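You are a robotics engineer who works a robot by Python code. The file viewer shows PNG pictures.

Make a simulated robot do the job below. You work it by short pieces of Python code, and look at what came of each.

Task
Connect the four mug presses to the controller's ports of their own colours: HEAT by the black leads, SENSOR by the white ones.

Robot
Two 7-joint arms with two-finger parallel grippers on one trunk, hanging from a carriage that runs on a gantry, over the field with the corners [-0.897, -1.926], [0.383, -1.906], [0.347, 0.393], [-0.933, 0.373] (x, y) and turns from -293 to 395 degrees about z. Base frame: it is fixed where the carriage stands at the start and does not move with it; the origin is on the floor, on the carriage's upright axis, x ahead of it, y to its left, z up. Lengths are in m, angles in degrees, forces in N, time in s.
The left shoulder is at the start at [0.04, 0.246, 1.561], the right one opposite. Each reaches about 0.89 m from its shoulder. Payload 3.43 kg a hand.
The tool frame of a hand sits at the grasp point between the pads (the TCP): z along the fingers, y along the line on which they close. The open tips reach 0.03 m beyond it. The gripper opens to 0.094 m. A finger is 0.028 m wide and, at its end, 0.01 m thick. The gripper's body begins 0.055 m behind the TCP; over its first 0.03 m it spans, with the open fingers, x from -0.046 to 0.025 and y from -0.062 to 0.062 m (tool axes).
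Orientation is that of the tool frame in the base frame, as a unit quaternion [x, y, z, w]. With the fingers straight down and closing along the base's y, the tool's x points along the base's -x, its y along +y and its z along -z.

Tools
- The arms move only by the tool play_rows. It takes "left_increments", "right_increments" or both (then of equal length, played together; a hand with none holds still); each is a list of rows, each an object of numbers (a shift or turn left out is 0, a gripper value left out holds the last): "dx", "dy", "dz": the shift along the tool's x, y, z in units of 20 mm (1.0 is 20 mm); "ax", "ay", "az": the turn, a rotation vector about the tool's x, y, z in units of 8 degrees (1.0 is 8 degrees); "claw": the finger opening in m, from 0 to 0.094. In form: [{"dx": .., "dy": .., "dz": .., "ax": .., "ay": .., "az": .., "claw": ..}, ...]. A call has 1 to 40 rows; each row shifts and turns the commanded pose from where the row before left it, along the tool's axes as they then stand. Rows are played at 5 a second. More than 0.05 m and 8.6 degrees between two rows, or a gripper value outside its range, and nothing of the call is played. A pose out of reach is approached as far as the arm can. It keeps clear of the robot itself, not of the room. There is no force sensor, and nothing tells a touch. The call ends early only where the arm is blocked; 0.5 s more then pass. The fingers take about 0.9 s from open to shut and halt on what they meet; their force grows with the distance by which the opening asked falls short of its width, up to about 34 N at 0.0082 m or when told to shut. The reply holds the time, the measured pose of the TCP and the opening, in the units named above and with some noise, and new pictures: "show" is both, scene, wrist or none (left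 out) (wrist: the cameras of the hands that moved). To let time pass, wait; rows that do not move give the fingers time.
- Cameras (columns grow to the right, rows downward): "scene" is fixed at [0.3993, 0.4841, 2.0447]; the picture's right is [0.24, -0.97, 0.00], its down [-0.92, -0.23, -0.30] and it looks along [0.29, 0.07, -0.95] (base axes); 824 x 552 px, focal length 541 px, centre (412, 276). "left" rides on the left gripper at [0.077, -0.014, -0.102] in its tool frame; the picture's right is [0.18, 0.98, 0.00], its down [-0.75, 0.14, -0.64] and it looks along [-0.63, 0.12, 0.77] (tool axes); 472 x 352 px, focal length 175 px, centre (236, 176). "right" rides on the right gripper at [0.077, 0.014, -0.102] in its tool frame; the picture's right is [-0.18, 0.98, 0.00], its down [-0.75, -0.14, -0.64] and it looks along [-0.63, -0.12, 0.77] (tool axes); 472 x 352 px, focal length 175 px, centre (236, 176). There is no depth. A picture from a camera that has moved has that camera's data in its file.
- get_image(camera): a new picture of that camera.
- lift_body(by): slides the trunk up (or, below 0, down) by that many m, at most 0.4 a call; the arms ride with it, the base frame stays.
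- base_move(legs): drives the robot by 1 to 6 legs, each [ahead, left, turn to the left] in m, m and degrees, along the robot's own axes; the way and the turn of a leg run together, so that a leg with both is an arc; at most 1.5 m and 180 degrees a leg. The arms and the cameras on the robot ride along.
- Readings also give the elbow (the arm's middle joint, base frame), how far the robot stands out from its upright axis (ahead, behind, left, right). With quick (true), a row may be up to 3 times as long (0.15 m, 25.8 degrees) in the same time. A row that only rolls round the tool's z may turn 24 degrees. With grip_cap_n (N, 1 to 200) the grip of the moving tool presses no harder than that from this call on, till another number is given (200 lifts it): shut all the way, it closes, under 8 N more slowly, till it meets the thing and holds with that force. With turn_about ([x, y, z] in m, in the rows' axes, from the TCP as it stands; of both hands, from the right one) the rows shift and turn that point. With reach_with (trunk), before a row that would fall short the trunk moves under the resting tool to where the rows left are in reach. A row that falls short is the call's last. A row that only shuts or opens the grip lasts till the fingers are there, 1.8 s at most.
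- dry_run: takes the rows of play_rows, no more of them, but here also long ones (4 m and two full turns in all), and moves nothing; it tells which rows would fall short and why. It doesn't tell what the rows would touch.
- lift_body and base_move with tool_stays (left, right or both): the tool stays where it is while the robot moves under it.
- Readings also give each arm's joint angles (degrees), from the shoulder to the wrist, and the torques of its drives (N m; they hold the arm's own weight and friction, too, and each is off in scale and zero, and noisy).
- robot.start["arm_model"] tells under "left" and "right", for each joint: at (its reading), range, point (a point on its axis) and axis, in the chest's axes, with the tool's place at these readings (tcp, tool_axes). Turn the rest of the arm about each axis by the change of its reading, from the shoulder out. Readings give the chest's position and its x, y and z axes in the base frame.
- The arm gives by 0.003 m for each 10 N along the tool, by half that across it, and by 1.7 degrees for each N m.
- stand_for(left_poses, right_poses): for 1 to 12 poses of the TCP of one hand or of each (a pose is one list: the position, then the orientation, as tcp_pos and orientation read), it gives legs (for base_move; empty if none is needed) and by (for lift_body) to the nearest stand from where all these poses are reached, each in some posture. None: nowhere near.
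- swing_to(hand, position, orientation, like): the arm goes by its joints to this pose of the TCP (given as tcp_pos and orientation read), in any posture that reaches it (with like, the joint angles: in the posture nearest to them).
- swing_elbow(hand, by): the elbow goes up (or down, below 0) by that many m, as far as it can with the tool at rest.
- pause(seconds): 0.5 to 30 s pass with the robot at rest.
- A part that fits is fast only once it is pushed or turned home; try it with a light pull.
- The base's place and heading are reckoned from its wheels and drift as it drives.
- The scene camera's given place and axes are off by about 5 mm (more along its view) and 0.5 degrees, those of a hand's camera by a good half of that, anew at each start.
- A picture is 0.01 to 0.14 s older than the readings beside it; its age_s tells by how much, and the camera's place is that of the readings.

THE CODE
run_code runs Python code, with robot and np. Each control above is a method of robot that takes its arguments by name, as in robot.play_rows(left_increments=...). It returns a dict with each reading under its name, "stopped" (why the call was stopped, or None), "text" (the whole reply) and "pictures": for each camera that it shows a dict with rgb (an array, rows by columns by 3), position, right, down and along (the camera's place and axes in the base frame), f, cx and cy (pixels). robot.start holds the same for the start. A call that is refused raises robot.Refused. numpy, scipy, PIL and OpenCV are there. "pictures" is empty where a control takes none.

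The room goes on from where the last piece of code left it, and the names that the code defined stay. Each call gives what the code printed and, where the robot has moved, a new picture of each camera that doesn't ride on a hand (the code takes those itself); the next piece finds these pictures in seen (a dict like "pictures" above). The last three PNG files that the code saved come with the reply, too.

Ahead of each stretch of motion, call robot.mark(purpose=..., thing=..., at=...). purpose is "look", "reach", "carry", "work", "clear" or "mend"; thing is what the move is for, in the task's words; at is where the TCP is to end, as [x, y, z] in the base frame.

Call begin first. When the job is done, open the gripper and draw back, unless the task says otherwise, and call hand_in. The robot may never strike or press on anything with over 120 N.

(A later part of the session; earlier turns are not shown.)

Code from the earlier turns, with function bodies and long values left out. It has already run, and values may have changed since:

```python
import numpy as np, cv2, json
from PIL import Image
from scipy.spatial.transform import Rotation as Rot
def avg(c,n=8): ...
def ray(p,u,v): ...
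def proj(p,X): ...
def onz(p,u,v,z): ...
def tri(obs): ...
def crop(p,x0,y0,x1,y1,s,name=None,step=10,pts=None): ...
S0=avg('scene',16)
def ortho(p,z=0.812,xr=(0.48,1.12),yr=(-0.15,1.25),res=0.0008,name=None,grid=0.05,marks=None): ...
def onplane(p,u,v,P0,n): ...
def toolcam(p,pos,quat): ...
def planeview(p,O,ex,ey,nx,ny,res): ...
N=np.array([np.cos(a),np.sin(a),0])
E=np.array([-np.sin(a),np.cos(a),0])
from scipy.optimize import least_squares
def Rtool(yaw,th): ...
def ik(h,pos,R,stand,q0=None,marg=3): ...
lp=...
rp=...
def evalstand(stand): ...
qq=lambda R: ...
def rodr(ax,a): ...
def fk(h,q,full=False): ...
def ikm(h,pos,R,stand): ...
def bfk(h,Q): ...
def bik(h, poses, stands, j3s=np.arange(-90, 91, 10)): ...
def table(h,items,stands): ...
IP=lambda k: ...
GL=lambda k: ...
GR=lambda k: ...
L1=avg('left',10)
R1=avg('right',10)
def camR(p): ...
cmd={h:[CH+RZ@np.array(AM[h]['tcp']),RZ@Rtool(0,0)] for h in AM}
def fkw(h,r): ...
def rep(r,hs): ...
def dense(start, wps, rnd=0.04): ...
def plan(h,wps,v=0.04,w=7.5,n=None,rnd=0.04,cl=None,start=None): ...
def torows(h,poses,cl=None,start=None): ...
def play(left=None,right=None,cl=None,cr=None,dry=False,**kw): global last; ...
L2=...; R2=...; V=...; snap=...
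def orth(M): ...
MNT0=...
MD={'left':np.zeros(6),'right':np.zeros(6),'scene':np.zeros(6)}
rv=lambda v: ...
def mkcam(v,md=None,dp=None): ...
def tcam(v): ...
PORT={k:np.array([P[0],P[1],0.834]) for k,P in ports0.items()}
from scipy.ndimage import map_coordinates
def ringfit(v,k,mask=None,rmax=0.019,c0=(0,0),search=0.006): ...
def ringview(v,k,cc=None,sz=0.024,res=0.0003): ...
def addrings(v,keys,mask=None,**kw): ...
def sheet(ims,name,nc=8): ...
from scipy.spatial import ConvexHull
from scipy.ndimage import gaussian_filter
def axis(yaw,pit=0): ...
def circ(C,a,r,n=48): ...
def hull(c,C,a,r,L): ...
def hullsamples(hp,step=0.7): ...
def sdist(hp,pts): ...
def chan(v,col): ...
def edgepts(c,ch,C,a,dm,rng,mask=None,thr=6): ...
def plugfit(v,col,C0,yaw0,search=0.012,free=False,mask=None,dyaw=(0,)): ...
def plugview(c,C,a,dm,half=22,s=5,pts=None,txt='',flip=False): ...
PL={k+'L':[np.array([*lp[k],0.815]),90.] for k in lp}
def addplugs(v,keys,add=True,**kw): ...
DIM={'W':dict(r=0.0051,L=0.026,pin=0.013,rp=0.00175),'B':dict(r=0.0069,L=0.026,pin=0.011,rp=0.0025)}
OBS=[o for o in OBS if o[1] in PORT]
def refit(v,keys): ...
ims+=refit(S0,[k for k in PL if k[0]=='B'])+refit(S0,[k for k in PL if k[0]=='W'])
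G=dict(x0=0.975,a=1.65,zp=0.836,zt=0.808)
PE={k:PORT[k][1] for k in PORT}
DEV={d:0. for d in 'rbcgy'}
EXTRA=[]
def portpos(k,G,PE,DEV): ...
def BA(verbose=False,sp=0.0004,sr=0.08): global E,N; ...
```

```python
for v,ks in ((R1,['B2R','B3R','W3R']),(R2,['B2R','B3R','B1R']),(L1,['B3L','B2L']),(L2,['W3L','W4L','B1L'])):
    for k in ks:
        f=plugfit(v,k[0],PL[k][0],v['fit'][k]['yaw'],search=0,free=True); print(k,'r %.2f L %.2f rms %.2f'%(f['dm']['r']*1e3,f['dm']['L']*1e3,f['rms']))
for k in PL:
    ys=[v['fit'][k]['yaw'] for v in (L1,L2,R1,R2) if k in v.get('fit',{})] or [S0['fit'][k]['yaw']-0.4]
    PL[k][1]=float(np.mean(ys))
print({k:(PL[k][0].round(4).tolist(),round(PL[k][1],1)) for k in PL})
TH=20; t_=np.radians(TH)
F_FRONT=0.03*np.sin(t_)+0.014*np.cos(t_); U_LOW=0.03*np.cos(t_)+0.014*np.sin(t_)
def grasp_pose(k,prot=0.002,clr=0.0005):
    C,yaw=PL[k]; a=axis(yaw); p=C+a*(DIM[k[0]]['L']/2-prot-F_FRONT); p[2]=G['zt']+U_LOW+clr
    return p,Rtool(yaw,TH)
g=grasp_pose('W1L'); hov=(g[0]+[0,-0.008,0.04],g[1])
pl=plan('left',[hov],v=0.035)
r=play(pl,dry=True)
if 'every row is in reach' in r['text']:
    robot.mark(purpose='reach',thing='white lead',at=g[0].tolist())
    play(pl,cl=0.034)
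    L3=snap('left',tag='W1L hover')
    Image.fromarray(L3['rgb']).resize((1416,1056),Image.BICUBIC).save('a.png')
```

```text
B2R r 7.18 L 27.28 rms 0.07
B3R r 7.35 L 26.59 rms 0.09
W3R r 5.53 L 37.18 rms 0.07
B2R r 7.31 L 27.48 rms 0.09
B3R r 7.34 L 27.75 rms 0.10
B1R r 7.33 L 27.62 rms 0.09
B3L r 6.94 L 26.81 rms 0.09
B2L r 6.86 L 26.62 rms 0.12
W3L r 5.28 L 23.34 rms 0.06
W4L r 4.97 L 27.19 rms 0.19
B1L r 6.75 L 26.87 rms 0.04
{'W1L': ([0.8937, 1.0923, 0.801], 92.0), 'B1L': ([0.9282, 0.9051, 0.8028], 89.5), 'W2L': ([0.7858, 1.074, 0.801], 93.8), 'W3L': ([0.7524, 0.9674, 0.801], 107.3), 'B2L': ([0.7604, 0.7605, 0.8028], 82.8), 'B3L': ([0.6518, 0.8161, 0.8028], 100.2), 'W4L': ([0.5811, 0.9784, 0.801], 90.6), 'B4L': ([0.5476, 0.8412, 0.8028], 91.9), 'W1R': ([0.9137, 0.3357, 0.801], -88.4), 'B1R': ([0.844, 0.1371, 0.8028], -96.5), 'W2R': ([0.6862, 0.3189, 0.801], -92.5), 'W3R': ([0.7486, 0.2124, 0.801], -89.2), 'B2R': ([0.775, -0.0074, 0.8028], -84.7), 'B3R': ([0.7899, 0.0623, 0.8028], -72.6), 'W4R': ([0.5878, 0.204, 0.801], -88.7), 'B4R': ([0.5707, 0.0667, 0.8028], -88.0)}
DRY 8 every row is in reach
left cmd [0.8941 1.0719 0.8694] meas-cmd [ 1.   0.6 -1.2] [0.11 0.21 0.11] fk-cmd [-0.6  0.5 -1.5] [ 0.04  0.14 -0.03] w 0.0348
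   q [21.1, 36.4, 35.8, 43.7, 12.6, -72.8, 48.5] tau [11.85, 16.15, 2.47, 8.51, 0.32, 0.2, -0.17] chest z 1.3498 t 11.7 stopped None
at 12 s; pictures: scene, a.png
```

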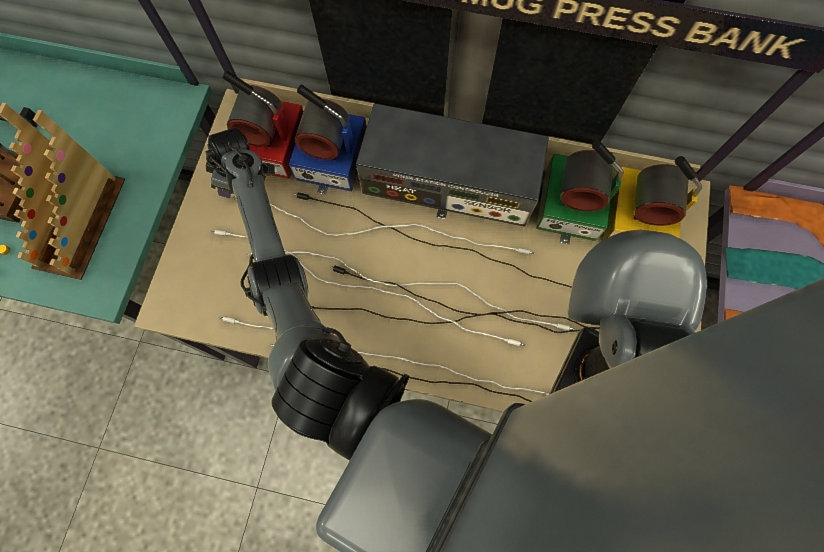

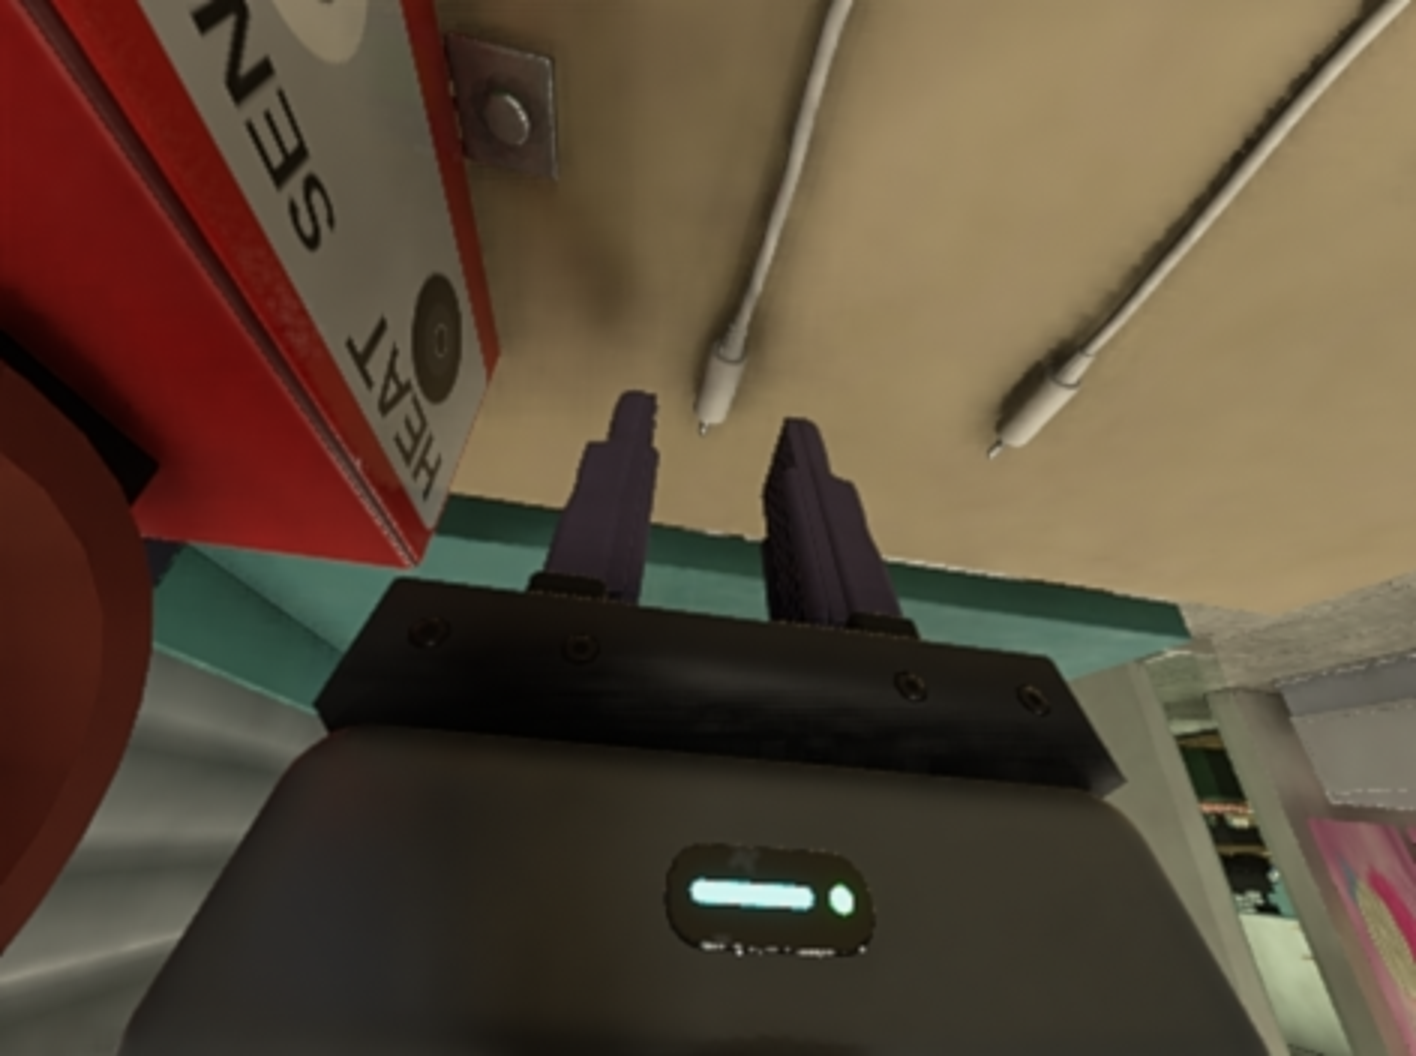

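```python
DIM={'W':dict(r=0.0053,L=0.026,pin=0.014,rp=0.00175),'B':dict(r=0.0072,L=0.0275,pin=0.011,rp=0.0025)}
ims=[]
for k in ['W1L','W2L']:
    f=plugfit(L3,'W',PL[k][0],PL[k][1],search=0.004); L3.setdefault('fit',{})[k]=f
    print(k,f['C'],PL[k][0],f['yaw'],f['rms']); ims.append(plugview(mkcam(L3),f['C'],axis(f['yaw']),f['dm'],half=30,s=10,txt=k))
    g2=plugfit(L3,'W',f['C'],f['yaw'],search=0,free=True); print(g2['dm'])
o=ringfit(L3,'rH',rmax=0.018,search=0.003); print(o)
ims.append(ringview(L3,'rH',o[1],res=0.00008)[:600,:600])
ims=[cv2.resize(i,(600,600)) for i in ims]
sheet(ims,'a.png',3)
c=mkcam(L3)
o1=ortho(c,z=G['zt']+0.0053,xr=(0.76,0.98),yr=(0.99,1.15),res=0.0002,grid=0.01,name='b.png')
crop(L3,190,110,300,200,12,'c.png')
```

```text
W1L [0.8909 1.094  0.801 ] [0.8937 1.0923 0.801 ] 90.19198113316787 0.20216667428448784
{'r': np.float64(0.005461545406144233), 'L': np.float64(0.029437504443830493), 'pin': 0.014, 'rp': 0.00175}
W2L [0.783  1.0751 0.801 ] [0.7858 1.074  0.801 ] 95.66183713211873 0.25778737777943844
{'r': np.float64(0.004404174281646323), 'L': np.float64(0.02956059082138306), 'pin': 0.014, 'rp': 0.00175}
(array([146.0457, 112.9061]), array([ 0.0024, -0.0023]), np.float64(0.044410028382048335))
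at 12 s; pictures: a.png, b.png, c.png
```

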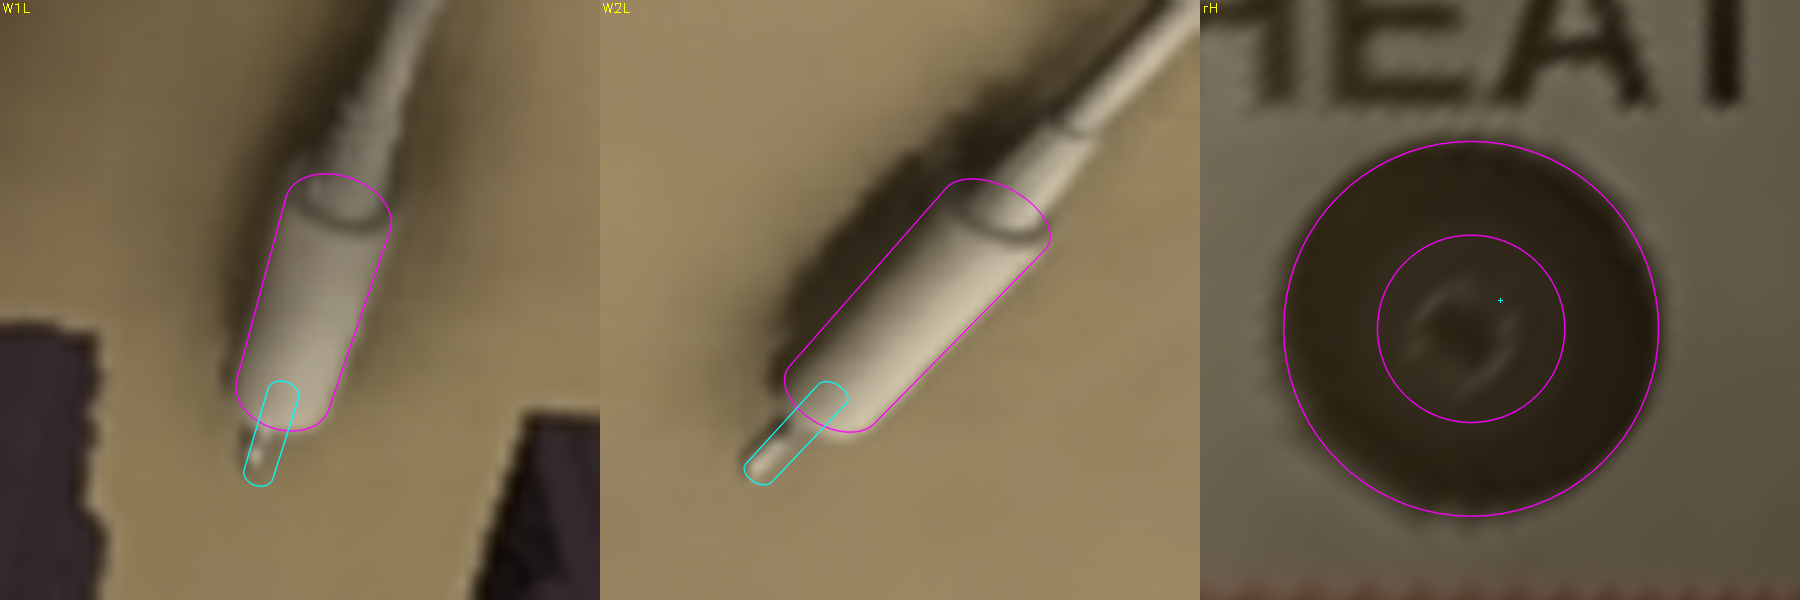

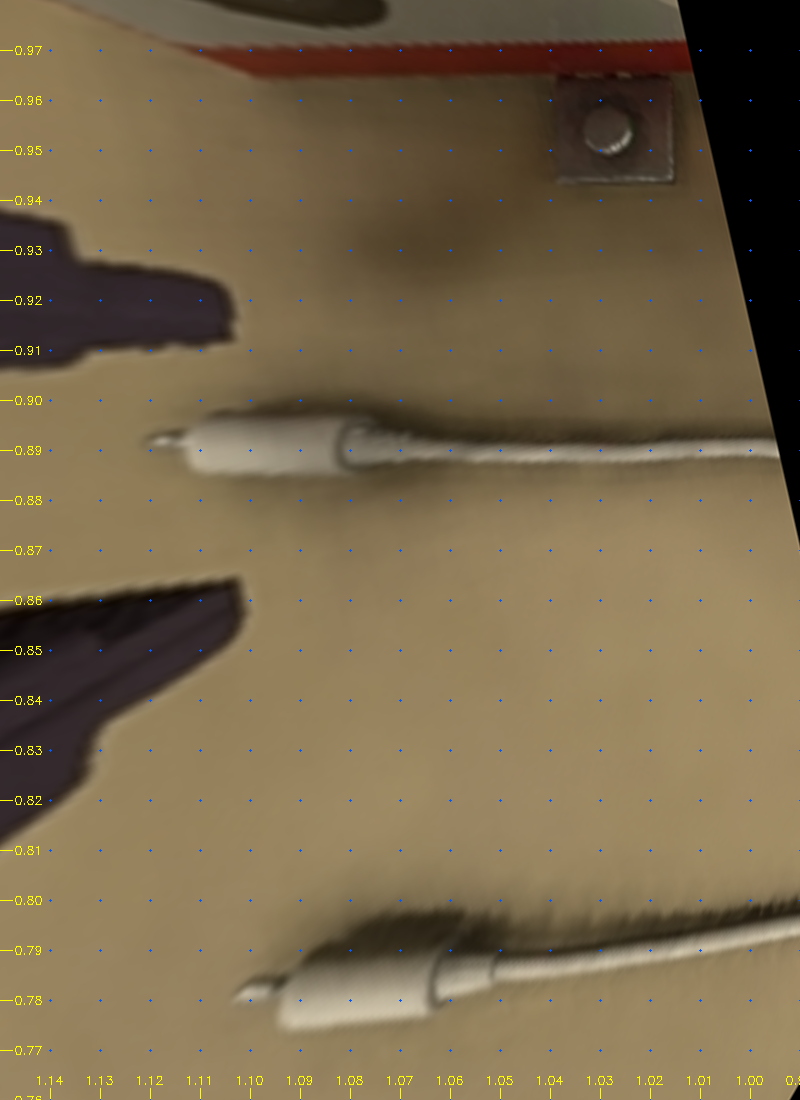

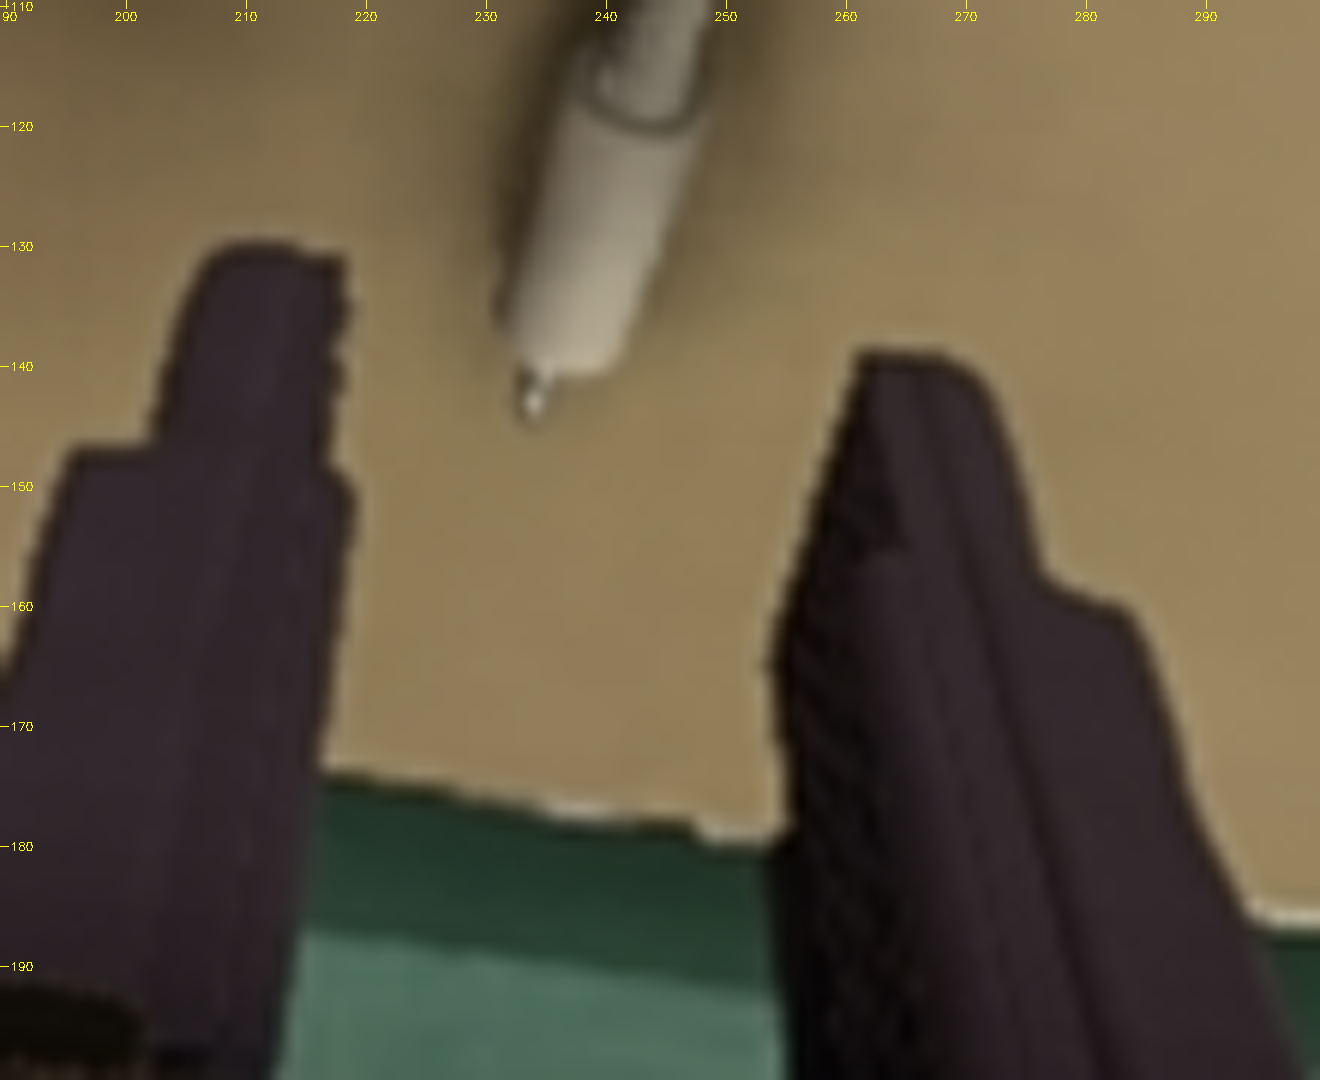

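```python
def corners(v,w):
    c=tcam(v); ims=[]
    for s in (-1,1):
        u=proj(c,[0.014,s*w/2,0.03]); x0,y0=int(u[0])-12,int(u[1])-8
        ims.append(crop(v,x0,y0,x0+24,y0+20,14,step=4,pts=[u])); print(v['h'],w,s,u.round(2))
    return ims
ims=corners(L1,0.094)+corners(L2,0.05)+corners(L3,0.034)+corners(R1,0.094)+corners(R2,0.05)
sheet(ims,'a.png',4)
```

```text
left 0.094 -1 [182.   126.36]
left 0.094 1 [295.2  145.65]
left 0.05 -1 [210.05 131.14]
left 0.05 1 [270.2  141.39]
left 0.034 -1 [220.   132.84]
left 0.034 1 [260.89 139.8 ]
right 0.094 -1 [177.37 140.84]
right 0.094 1 [290.72 121.29]
right 0.05 -1 [202.32 136.54]
right 0.05 1 [262.55 126.15]
at 12 s; pictures: a.png
```

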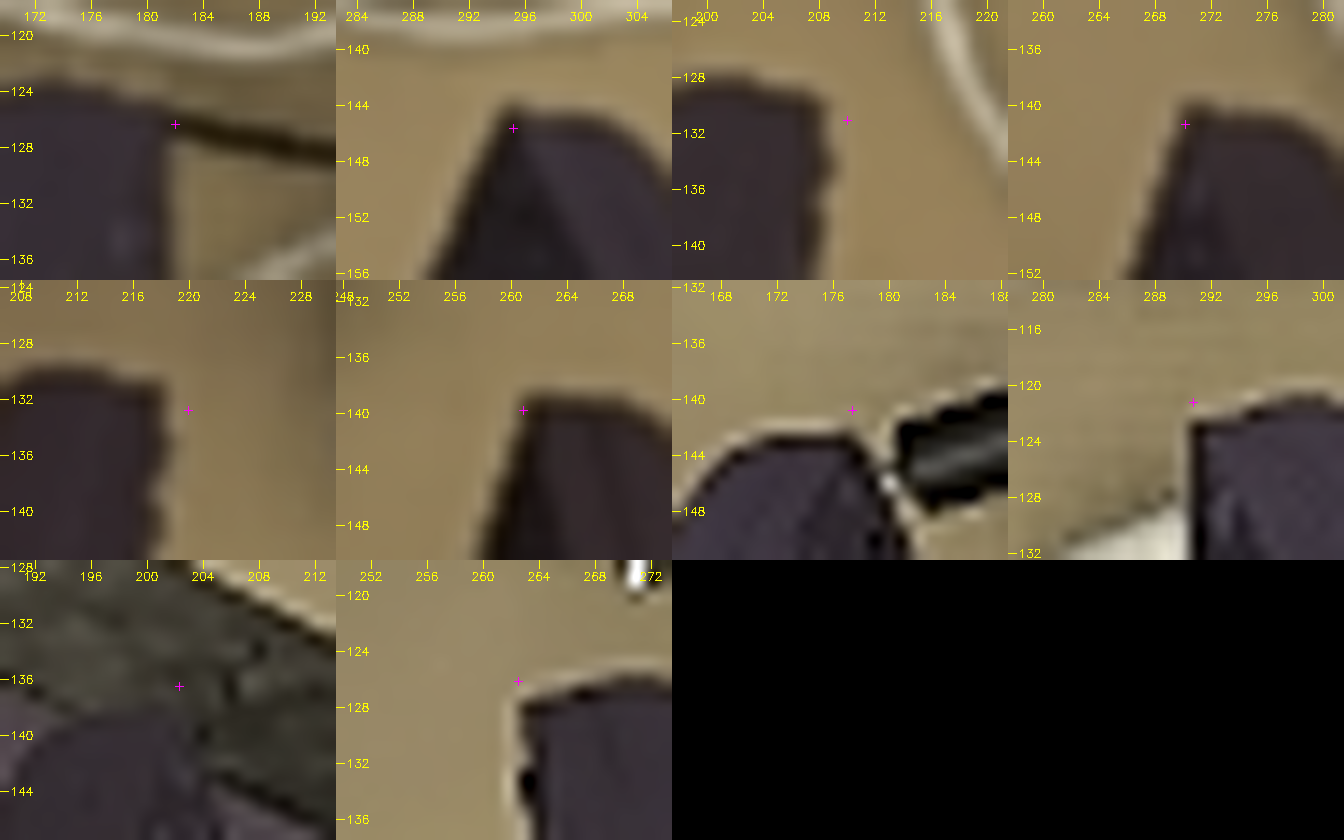

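```python
FC={'left':[(0.0937,-1,181.3,125.2),(0.0937,1,294.3,143.9),(0.05,-1,208.6,129.4),(0.05,1,269.7,139.6),(0.0342,-1,218.5,130.8),(0.0342,1,260.8,138.3)],
    'right':[(0.0937,-1,177.5,142.3),(0.0937,1,290.3,122.6),(0.05,1,262.3,127.7)]}
def fres(md,g):
    out=[]
    for h in FC:
        Rc=rv(md[h][3:])@MNT0[h][1]; c=dict(position=MNT0[h][0]+md[h][:3],right=Rc[:,0],down=Rc[:,1],along=Rc[:,2],f=175.1,cx=235.5,cy=175.5)
        a=np.array(FC[h]); X=np.c_[np.full(len(a),0.0138),a[:,1]*(a[:,0]/2+0.0006),np.full(len(a),0.030)]
        out.append(((proj(c,X)-a[:,2:])/0.5).ravel())
    return np.concatenate(out)
EXTRA[:]=[fres]
DIM={'W':dict(r=0.0054,L=0.0275,pin=0.014,rp=0.00175),'B':dict(r=0.0072,L=0.0275,pin=0.011,rp=0.0025)}
def refit_all():
    for o in OBS:
        if o[1] not in PORT:
            v,k=o[0],o[1]; c=mkcam(v); C=onz(c,*o[2],G['zt']+DIM[k[0]]['r'])
            f=plugfit(v,k[0],C,v['fit'][k]['yaw'],search=0); v['fit'][k]=f; o[2]=f['uv']
            if k[0]=='W': o[3]=0.5
OBS+= [[L3,'W1L',L3['fit']['W1L']['uv'],0.4],[L3,'W2L',L3['fit']['W2L']['uv'],0.6],[L3,'rH',o[0],0.25]]
refit_all(); BA(True); print(fres(MD,G).round(1)*.5)
print(PL['W1L'],L3['fit']['W1L']['yaw'])
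```

```text
left [ 1.4 -0.7 -1. ] [0.24 0.33 0.18] sd [0.4 0.3 0.5] [0.08 0.12 0.09]
right [ 1.2  1.3 -2.1] [ 0.13 -0.02  0.02] sd [0.5 0.5 0.7] [0.12 0.18 0.1 ]
scene [3.9 0.9 0.3] [ 0.39  0.08 -0.45] sd [5.4 4.1 2.3] [0.16 0.25 0.07]
{'x0': 0.9748, 'a': 0.9341, 'zp': 0.8373, 'zt': 0.799} sd [0.0008 0.0724 0.0009 0.0008] dev {'r': np.float64(-0.0), 'b': np.float64(0.0), 'c': np.float64(-0.0), 'g': np.float64(-0.0), 'y': np.float64(0.0)} chi 0.54
{'rH': 1.0632, 'rS': 0.993, 'bH': 0.8983, 'bS': 0.8281, 'cHg': 0.7272, 'cHr': 0.6815, 'cHy': 0.6353, 'cHb': 0.5893, 'cSb': 0.5173, 'cSy': 0.4711, 'cSr': 0.425, 'cSg': 0.3788, 'gH': 0.2779, 'gS': 0.2076, 'yH': 0.1127, 'yS': 0.0423}
scene   rH(0.1,0.1) rS(-0.0,0.0) bH(0.1,-0.0) bS(0.0,0.0) cHg(-0.0,0.0) cHr(-0.0,0.0) cHy(-0.0,0.0) cHb(-0.1,0.0) cSb(0.0,-0.1) cSy(0.0,-0.0) cSr(0.0,-0.0) cSg(0.0,-0.0) gH(0.0,-0.1) gS(0.0,-0.0) yH(0.0,-0.0) yS(-0.1,-0.0) B1L(0.0,0.1) B2L(0.0,-0.0) B3L(0.2,0.0) B4L(-0.0,-0.0) B1R(0.3,0.2) B2R(-0.1,0.0) B3R(-0.1,0.0) B4R(0.0,-0.0) W1L(-0.0,-0.1) W2L(0.1,-0.1) W3L(-0.8,0.4) W4L(-0.5,-0.2) W1R(0.0,-0.0) W2R(0.0,-0.1) W3R(0.1,0.1) W4R(-0.0,-0.0)
left  [-0.4 -0.1  0. ] rH(-0.0,0.0) gS(-0.1,0.0) yH(0.0,-0.1) yS(-0.1,-0.0) rS(-0.0,-0.1) B3L(0.1,-0.0) B2L(0.0,-0.0) W3L(-2.8,0.3) W2L(0.5,-0.3) W1L(0.6,-0.6) W2R(-0.0,-0.1)
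right  [-0.1 -0.  -0. ] cHb(-0.1,-0.0) cSb(-0.0,-0.0) cSy(0.0,0.0) cSr(0.0,-0.0) gH(0.0,0.0) gS(0.1,-0.0) yH(0.0,0.0) B1R(-0.1,0.1) B2R(-0.1,-0.0) B3R(-0.0,-0.0) W3R(0.1,-0.0)
left  [-0.1  0.2  0.1] bS(0.1,-0.1) bH(0.0,0.1) rH(-0.1,0.0) B1L(-0.0,0.1) W1L(0.3,-0.0) W2L(-0.4,0.1) W3L(0.6,0.4) W4L(-0.1,-0.2)
right  [0.2 0.1 0.2] yS(0.0,0.1) yH(-0.1,-0.1) B1R(0.1,0.0) B2R(0.1,0.1) B3R(0.0,0.1)
left W1L hover [ 0.3 -0.2 -0.3] W1L(-0.3,-0.7) W2L(-0.0,-0.5) rH(-0.0,0.1)
[ 0.1  -0.35 -0.1   0.2   0.3   0.1  -0.05  0.3   0.1   0.4  -0.2   0.05
  0.1  -0.15 -0.45  0.2   0.1  -0.2 ]
[array([0.8914, 1.0898, 0.8044]), 91.98266335932038] 90.30137878060656
at 12 s; pictures: none, as the robot has not moved
```

```python
_edge0=edgepts
def edgepts(c,ch,C,a,dm,rng,mask=None,thr=6):
    pts,gm=_edge0(c,ch,C,a,dm,rng,mask,thr)
    if dm['r']<0.006 and len(pts):   # white: the rear outline merges with the sleeve, leave it out
        u0=proj(c,C-a*dm['L']*0.30); u1=proj(c,C+a*dm['L']/2); d=(u1-u0)/np.linalg.norm(u1-u0); ok=(pts-u0)@d>0
        pts,gm=pts[ok],gm[ok]
    return pts,gm
refit_all(); BA()
f=plugfit(L3,'W',PL['W1L'][0],90.3,search=0); print(f['C'],f['yaw'],PL['W1L'])
PL['W1L']=[f['C'],90.6]
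g=grasp_pose('W1L',clr=0.003)
pl=plan('left',[g],v=0.02)
play(pl)
L4=snap('left',tag='W1L low')
f=plugfit(L4,'W',PL['W1L'][0],PL['W1L'][1],search=0.003); L4['fit']={'W1L':f}; print(f['C'],f['yaw'],f['rms'])
o=ringfit(L4,'rH',rmax=0.018,search=0.003); print(o)
Image.fromarray(np.hstack([plugview(mkcam(L4),f['C'],axis(f['yaw']),f['dm'],half=40,s=9),cv2.resize(L4['rgb'],(965,720),interpolation=cv2.INTER_CUBIC)])).save('a.png')
```

```text
left [ 1.5 -0.8 -1. ] [0.23 0.3  0.15] sd [0.4 0.3 0.5] [0.08 0.12 0.1 ]
right [ 1.3  1.3 -2.1] [ 0.13 -0.03  0.02] sd [0.6 0.5 0.7] [0.12 0.18 0.1 ]
scene [4.4 1.6 0.6] [ 0.37  0.1  -0.46] sd [5.5 4.1 2.4] [0.16 0.26 0.07]
{'x0': 0.9748, 'a': 0.9333, 'zp': 0.8374, 'zt': 0.7991} sd [0.0008 0.0724 0.0009 0.0008] dev {'r': np.float64(-0.1), 'b': np.float64(0.1), 'c': np.float64(-0.0), 'g': np.float64(-0.0), 'y': np.float64(0.0)} chi 0.46
[0.8909 1.0905 0.8045] 90.08414568168482 [array([0.8913, 1.0898, 0.8045]), 91.98266335932038]
left cmd [0.891  1.0788 0.8351] meas-cmd [ 0.5  0.5 -2.7] [-0.05  0.14  0.  ] fk-cmd [-1.2 -0.7 -2.5] [-0.05  0.24 -0.11] w 0.0348
   q [24.3, 37.9, 35.3, 32.8, 10.2, -64.5, 48.8] tau [12.12, 16.31, 1.97, 8.76, 0.24, 0.18, -0.23] chest z 1.3498 t 12.7 stopped None
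[0.8901 1.0891 0.8045] 89.37011740074259 0.2508469253648316
(array([119.4804, 144.9176]), array([ 0.0009, -0.0013]), np.float64(0.0503650330243225))
at 13 s; pictures: scene, a.png
```

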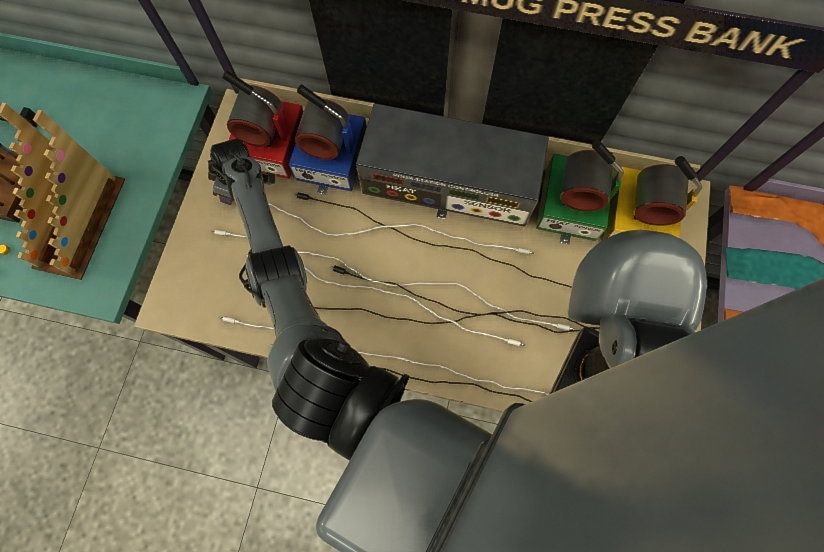

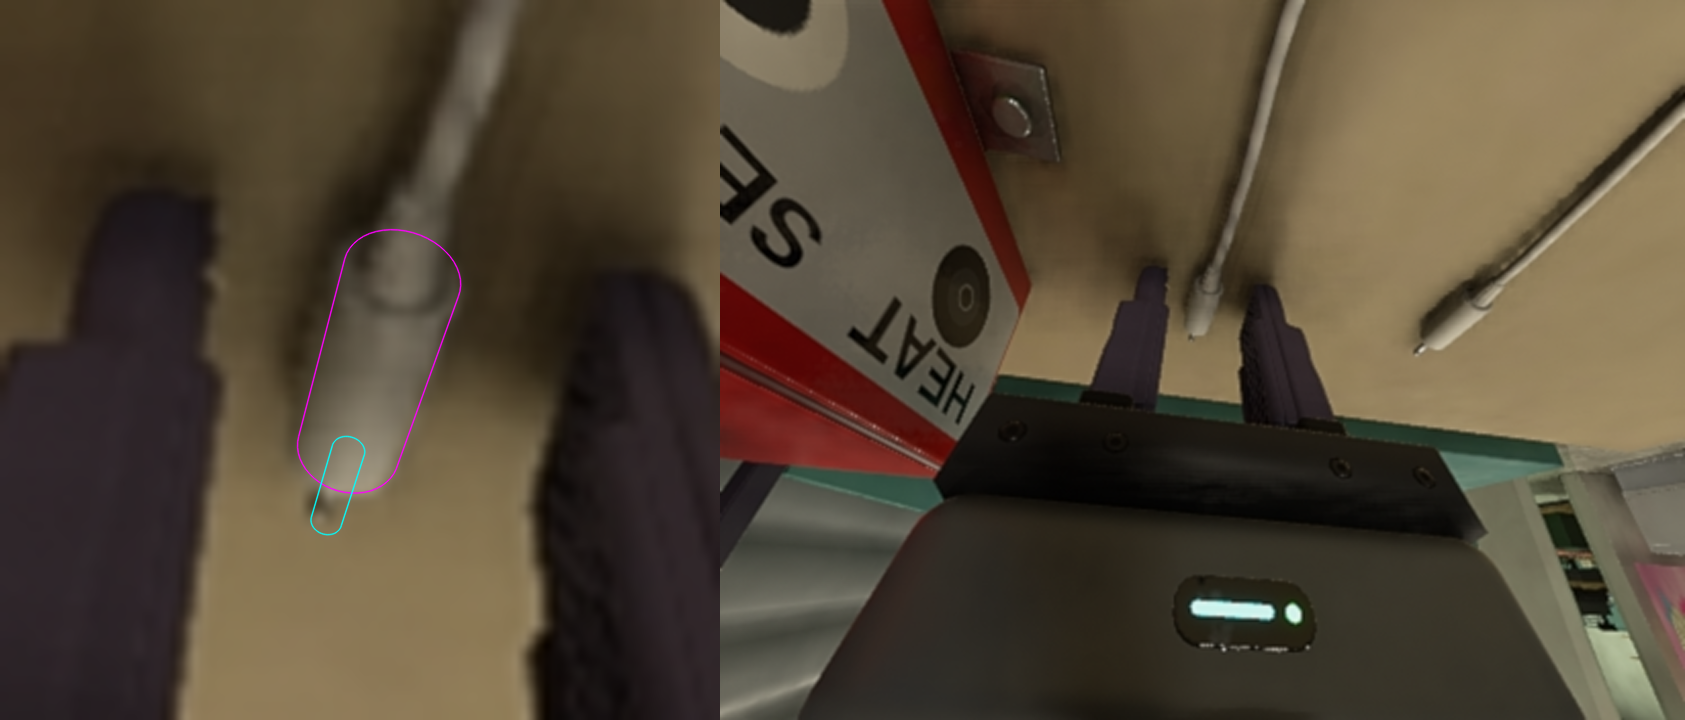

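```python
r=robot.pause(seconds=0.5); last=r; rep(r,['left'])
L4b=snap('left',tag='W1L low settled')
for v in (L4,L4b):
    print(v['position'],v['age_s'])
    print(ringfit(v,'rH',rmax=0.018,search=0.003))
    f=plugfit(v,'W',PL['W1L'][0],PL['W1L'][1],search=0.003); v['fit']={'W1L':f}; print(f['C'],f['yaw'],f['rms'])
print(robot.dry_run(left_increments=[{'dz':-0.1}]).keys())
```

```text
left cmd [0.891  1.0788 0.8351] meas-cmd [ 0.7  0.4 -2.6] [-0.05  0.14  0.  ] fk-cmd [-1.1 -0.6 -1.9] [-0.11  0.17 -0.03] w 0.0348
   q [24.3, 37.9, 35.4, 32.9, 10.2, -64.6, 48.8] tau [11.98, 16.2, 1.7, 8.67, 0.35, 0.23, -0.17] chest z 1.3498 t 13.2 stopped None
[0.9079 0.973  0.9038] 0.041
(array([119.4804, 144.9176]), array([ 0.0009, -0.0013]), np.float64(0.0503650330243225))
[0.8901 1.0891 0.8045] 89.37011740074259 0.2508469253648316
[0.9079 0.9729 0.9039] 0.049
(array([120.1037, 145.1165]), array([ 0.0014, -0.0008]), np.float64(0.05090235238518786))
[0.8899 1.0899 0.8045] 89.01946170558358 0.23476953945084186
dict_keys(['stopped', 'text', 'every row is in reach', 'pictures'])
at 13 s; pictures: scene
```

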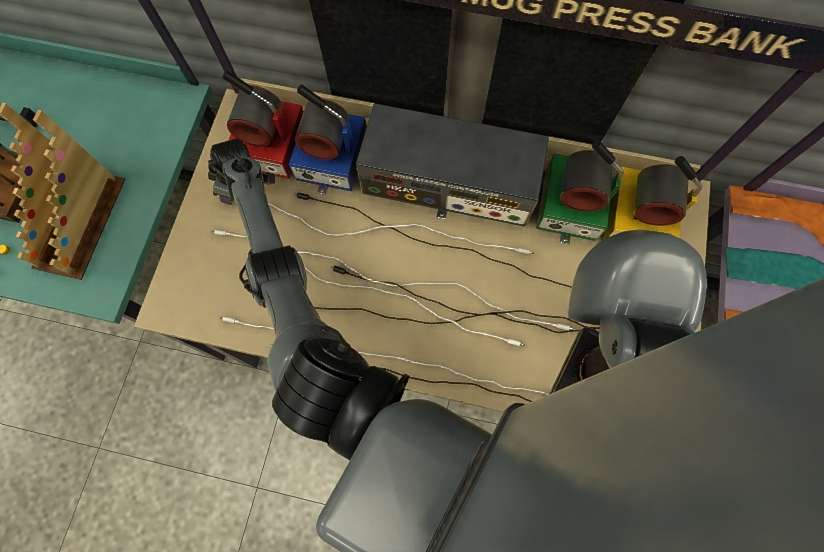

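```python
def campose(v):
    h=v['h']; R=orth(camR(v))@MNT0[h][1].T; return v['position']-R@MNT0[h][0],R
for v in V:
    h=v['h']; p,R=v['fk']; pc,Rc=campose(v); r=v['read']; Rm=Rot.from_quat(r[h+'_orientation']).as_matrix()
    print(h,v['tag'][:10],'cam-fk',((pc-p)*1e3).round(1),np.degrees(Rot.from_matrix(Rc@R.T).as_rotvec()).round(2),'meas-fk',((r[h+'_tcp_pos']-p)*1e3).round(1),np.degrees(Rot.from_matrix(Rm@R.T).as_rotvec()).round(2),'chest',r['chest position'])
o=ringfit(L4b,'rH',rmax=0.018,search=0.003)
OBS+=[[L4b,'rH',o[0],0.25],[L4b,'W1L',L4b['fit']['W1L']['uv'],0.5]]
f=plugfit(L4b,'W',PL['W2L'][0],95.5,search=0.003); L4b['fit']['W2L']=f; OBS.append([L4b,'W2L',f['uv'],0.8])
BA(True)
c=mkcam(L4b)
a=ortho(c,z=G['zt']+0.0054,xr=(0.865,0.915),yr=(1.04,1.135),res=0.0001,grid=0.005)
b=ortho(mkcam(L3),z=G['zt']+0.0054,xr=(0.865,0.915),yr=(1.04,1.135),res=0.0001,grid=0.005)
Image.fromarray(np.clip(np.vstack([a,b])*1.4,0,255).astype(np.uint8)).save('a.png')
print(L4b['fk'][0]+L4b['dp'][:3],PL['W1L'])
```

```text
left  cam-fk [ 2.2  1.4 -0.2] [-0.07  0.05  0.1 ] meas-fk [ 1.4  1.  -0.1] [-0.   -0.05 -0.09] chest [0.3415, 0.3877, 1.3498]
right  cam-fk [ 1.7  2.7 -0.7] [ 0.03  0.05 -0.06] meas-fk [1.7 1.5 0.8] [-0.07 -0.01 -0.02] chest [0.3415, 0.3877, 1.3498]
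left W1L hover cam-fk [2.4 0.9 0.4] [-0.12 -0.03  0.1 ] meas-fk [1.5 0.1 0.4] [0.07 0.07 0.14] chest [0.3415, 0.3876, 1.3498]
left W1L low cam-fk [2.4 1.9 1.7] [ 0.04 -0.07  0.12] meas-fk [ 1.7  1.1 -0.2] [-0.   -0.1   0.11] chest [0.3415, 0.3876, 1.3498]
left W1L low se cam-fk [2.3 1.7 1.2] [ 0.08 -0.02  0.03] meas-fk [ 1.8  1.  -0.7] [ 0.06 -0.03  0.03] chest [0.3415, 0.3876, 1.3498]
left [ 1.5 -0.9 -1.1] [0.22 0.3  0.13] sd [0.3 0.3 0.5] [0.08 0.11 0.1 ]
right [ 1.3  1.3 -2.2] [ 0.12 -0.02  0.  ] sd [0.5 0.5 0.7] [0.12 0.18 0.1 ]
scene [4.4 1.7 0.5] [ 0.37  0.1  -0.45] sd [5.5 4.1 2.4] [0.16 0.26 0.07]
{'x0': 0.9746, 'a': 0.9492, 'zp': 0.8375, 'zt': 0.7993} sd [0.0008 0.071  0.0008 0.0007] dev {'r': np.float64(-0.1), 'b': np.float64(0.1), 'c': np.float64(-0.0), 'g': np.float64(-0.0), 'y': np.float64(0.0)} chi 0.46
{'rH': 1.0633, 'rS': 0.9932, 'bH': 0.8984, 'bS': 0.8282, 'cHg': 0.7273, 'cHr': 0.6816, 'cHy': 0.6354, 'cHb': 0.5895, 'cSb': 0.5174, 'cSy': 0.4712, 'cSr': 0.4251, 'cSg': 0.379, 'gH': 0.2781, 'gS': 0.2078, 'yH': 0.1129, 'yS': 0.0425}
scene   rH(0.0,0.1) rS(-0.1,0.0) bH(0.1,-0.0) bS(0.0,-0.0) cHg(-0.0,0.0) cHr(-0.0,0.0) cHy(-0.0,0.0) cHb(-0.1,0.0) cSb(0.0,-0.1) cSy(0.0,-0.0) cSr(0.0,-0.0) cSg(0.0,-0.0) gH(0.0,-0.1) gS(0.0,-0.0) yH(0.0,-0.0) yS(-0.1,-0.0) B1L(0.1,0.1) B2L(-0.0,0.0) B3L(0.2,0.1) B4L(-0.0,-0.0) B1R(0.1,0.1) B2R(-0.1,0.0) B3R(-0.1,0.0) B4R(-0.0,-0.0) W1L(0.3,0.0) W2L(0.2,-0.1) W3L(-0.3,0.1) W4L(-1.8,-0.5) W1R(-0.0,-0.0) W2R(0.2,0.0) W3R(0.1,0.1) W4R(-0.0,-0.0)
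left  [-0.6  0.   0. ] rH(-0.1,0.0) gS(-0.1,0.0) yH(-0.0,-0.0) yS(-0.1,-0.0) rS(-0.1,-0.0) B3L(0.1,0.0) B2L(0.0,0.0) W3L(-0.3,-0.2) W2L(0.6,-0.2) W1L(0.5,-0.5) W2R(0.2,-0.2)
right  [-0.1 -0.   0. ] cHb(-0.1,-0.0) cSb(-0.0,-0.0) cSy(0.0,0.0) cSr(0.0,-0.0) gH(0.0,0.0) gS(0.1,-0.0) yH(0.0,0.0) B1R(-0.2,0.1) B2R(-0.1,-0.0) B3R(-0.1,-0.0) W3R(0.1,0.0)
left  [-0.1  0.1 -0. ] bS(0.1,-0.1) bH(0.0,0.0) rH(-0.1,0.1) B1L(-0.0,0.1) W1L(0.7,0.5) W2L(-0.2,0.2) W3L(-0.1,0.1) W4L(-0.1,-0.4)
right  [0.3 0.1 0.2] yS(0.0,0.1) yH(-0.1,-0.1) B1R(0.1,0.0) B2R(0.1,0.1) B3R(0.0,0.1)
left W1L hover [-0.  -0.1 -0.2] W1L(0.0,-0.6) W2L(0.0,-0.5) rH(0.0,0.1)
left W1L low settled [ 0.5 -0.1 -0. ] rH(-0.0,-0.0) W1L(-0.3,-0.0) W2L(-0.1,-0.1)
[0.8904 1.0782 0.8332] [array([0.8907, 1.0896, 0.8047]), 90.6]
at 13 s; pictures: a.png
```

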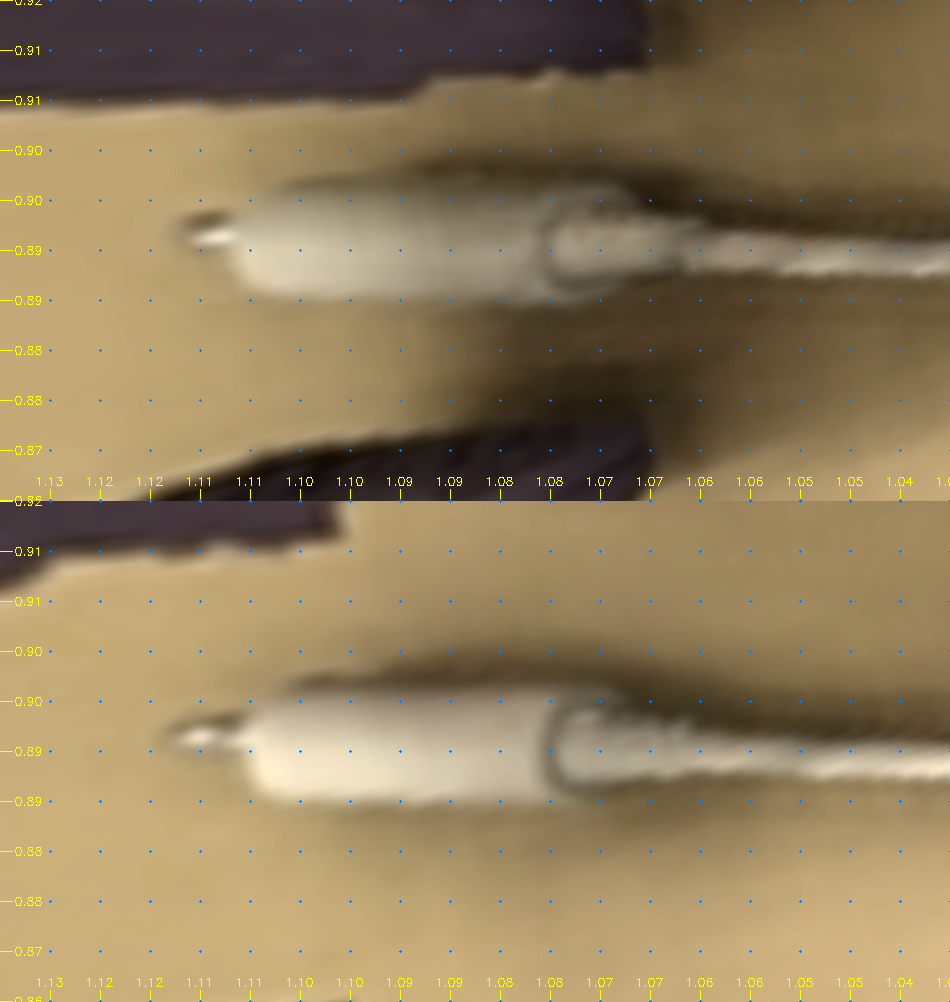

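```python
robot.mark(purpose='reach',thing='white lead',at=(cmd['left'][0]+[0.0003,0.0008,-0.0004]).tolist())
p=(cmd['left'][0]+[0.0003,0.0008,-0.0004],cmd['left'][1])
play([p,p],cl={1:0.0})
L5=snap('left',tag='W1L shut')
Image.fromarray(np.hstack([crop(L5,200,115,280,195,9),crop(L4b,200,115,280,195,9)])).save('a.png')
```

```text
left cmd [0.8913 1.0796 0.8347] meas-cmd [ 0.7 -0.  -0.3] [-0.05  0.14  0.  ] fk-cmd [-0.5  0.  -1.4] [-0.02  0.22 -0.04] w 0.0105
   q [24.9, 38.3, 35.0, 31.8, 10.1, -64.1, 48.9] tau [12.88, 16.85, 1.71, 8.11, 0.33, 0.23, -0.18] chest z 1.3498 t 14.3 stopped None
at 14 s; pictures: scene, a.png
```

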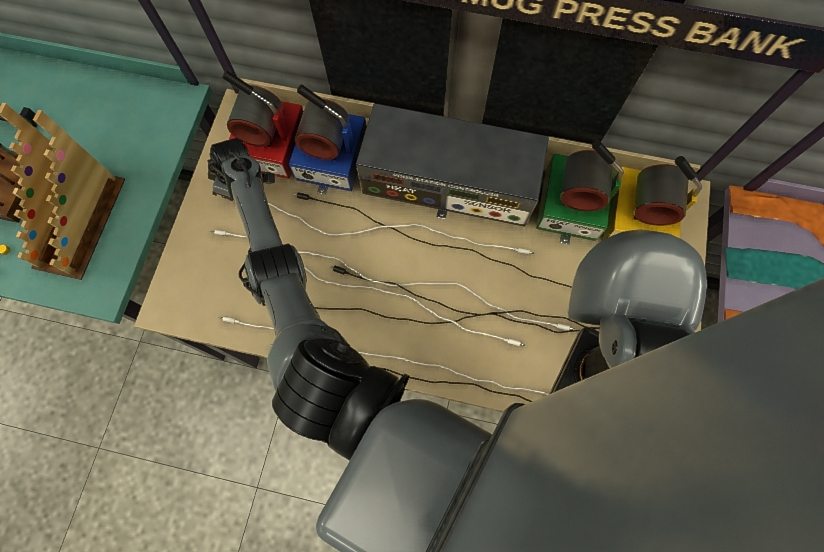

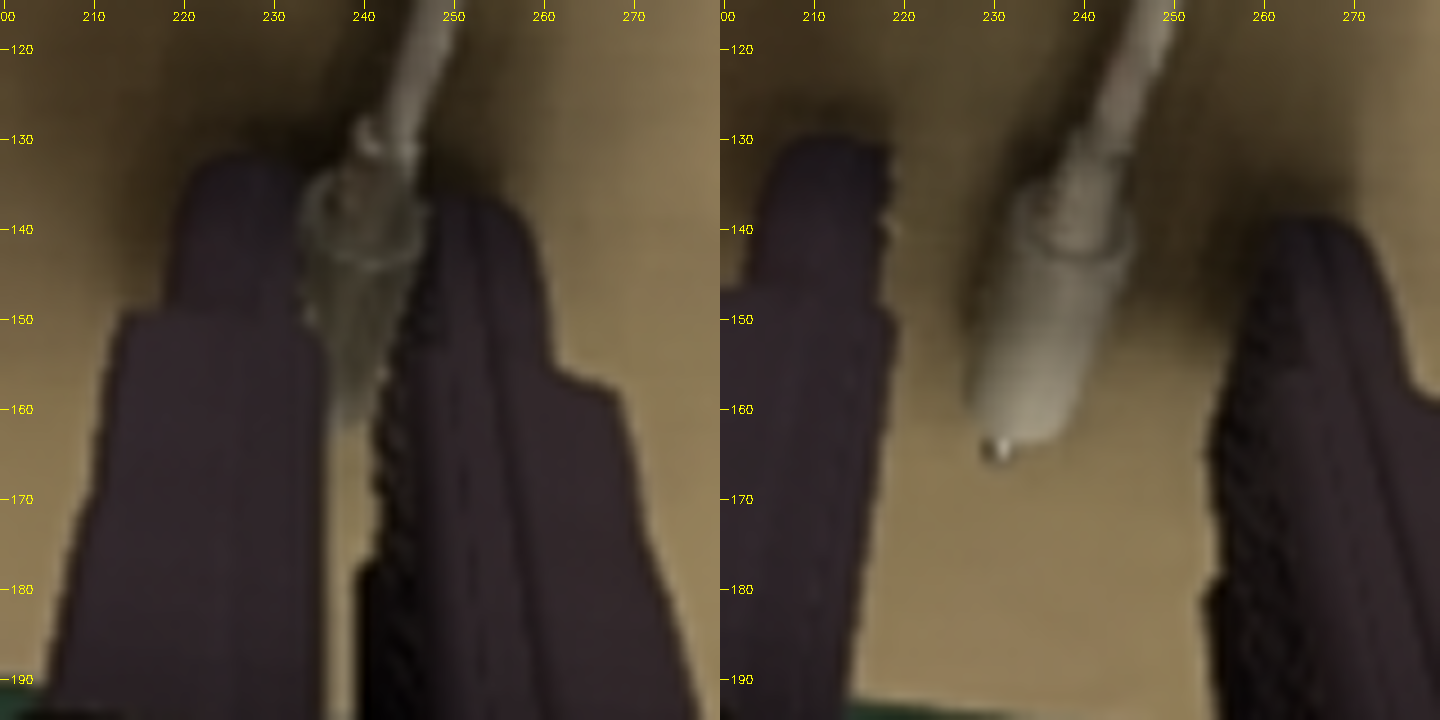

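```python
def truepose(v):
    dp=v.get('dp',np.zeros(6)); return v['fk'][0]+dp[:3], rv(dp[3:])@v['fk'][1]
def locate(v,obs,sp=0.0008,sr=0.1):
    def res(x):
        dp=x*1e-3; c=mkcam(v,dp=dp)
        return np.r_[np.ravel([(proj(c,PORT[k])-uv)/s for k,uv,s in obs]),dp[:3]/sp,dp[3:]/np.radians(sr)]
    o=least_squares(res,np.zeros(6)); v['dp']=o.x*1e-3; print('dp',o.x[:3].round(2),np.degrees(o.x[3:]*1e-3).round(2),'res px',(o.fun[:2*len(obs)].reshape(-1,2)*np.array([s for _,_,s in obs])[:,None]).round(2).tolist())
o=ringfit(L5,'rH',rmax=0.018,search=0.003); print(o)
L5['dp']=L4b['dp'].copy(); locate(L5,[('rH',o[0],0.2)],sp=0.0005)
DIM['W']['L']=0.028; DIM['W']['pin']=0.012
p,R=truepose(L5)
Sw=np.array([0.8908,1.1046,G['zt']+0.0054]); HS=R.T@(Sw-p); HS[1]=0; HA=R.T@axis(90.6); HA[1]=0; HA/=np.linalg.norm(HA)
print('shoulder in tool',HS,'axis',HA,np.degrees(np.arctan2(HA[2],-HA[0])))
HOLD={'left':dict(S=HS,A=HA,col='W')}
def ins_pose(h,k,gap):
    # gap: distance of the plug's shoulder from the panel
    H=HOLD[h]; th=np.degrees(np.arctan2(H['A'][2],-H['A'][0])); R=Rtool(G['a'],th)
    return PORT[k]-N*gap-R@H['S'],R
pre=ins_pose('left','rS',0.012+0.02)
p0,R0_=cmd['left']
wps=[(p0+[0,-0.005,0.045],Rtool(85,20)),(pre[0]+[-0.015,0.01,0.02],Rtool(12,20)),pre]
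pl=plan('left',wps,v=0.03,rnd=0.03)
r=play(pl,dry=True)
if 'every row is in reach' in r['text']:
    robot.mark(purpose='carry',thing='white lead',at=pre[0].tolist())
    play(pl)
    L6=snap('left',tag='rS pre')
    Image.fromarray(L6['rgb']).resize((1416,1056),Image.BICUBIC).save('a.png')
```

```text
(array([120.7884, 143.8142]), array([ 0.0009, -0.0006]), np.float64(0.03688763013944324))
dp [ 0.42 -0.19  0.09] [-0.   -0.   -0.01] res px [[-0.04, -0.01]]
shoulder in tool [-0.0138  0.      0.0355] axis [-0.9398  0.      0.3418] 19.98445783435311
DRY 14 every row is in reach
left cmd [0.9093 0.9922 0.8661] meas-cmd [ 1.2  1.1 -0.3] [-0.16 -0.17 -0.05] fk-cmd [-0.7  1.2 -0.6] [-0.08 -0.17 -0.05] w 0.0105
   q [15.4, 29.5, 61.0, 55.8, -46.2, -69.1, -2.6] tau [9.94, 16.67, 1.2, 8.56, -0.06, 0.43, -0.21] chest z 1.3497 t 17.6 stopped None
at 18 s; pictures: scene, a.png
```

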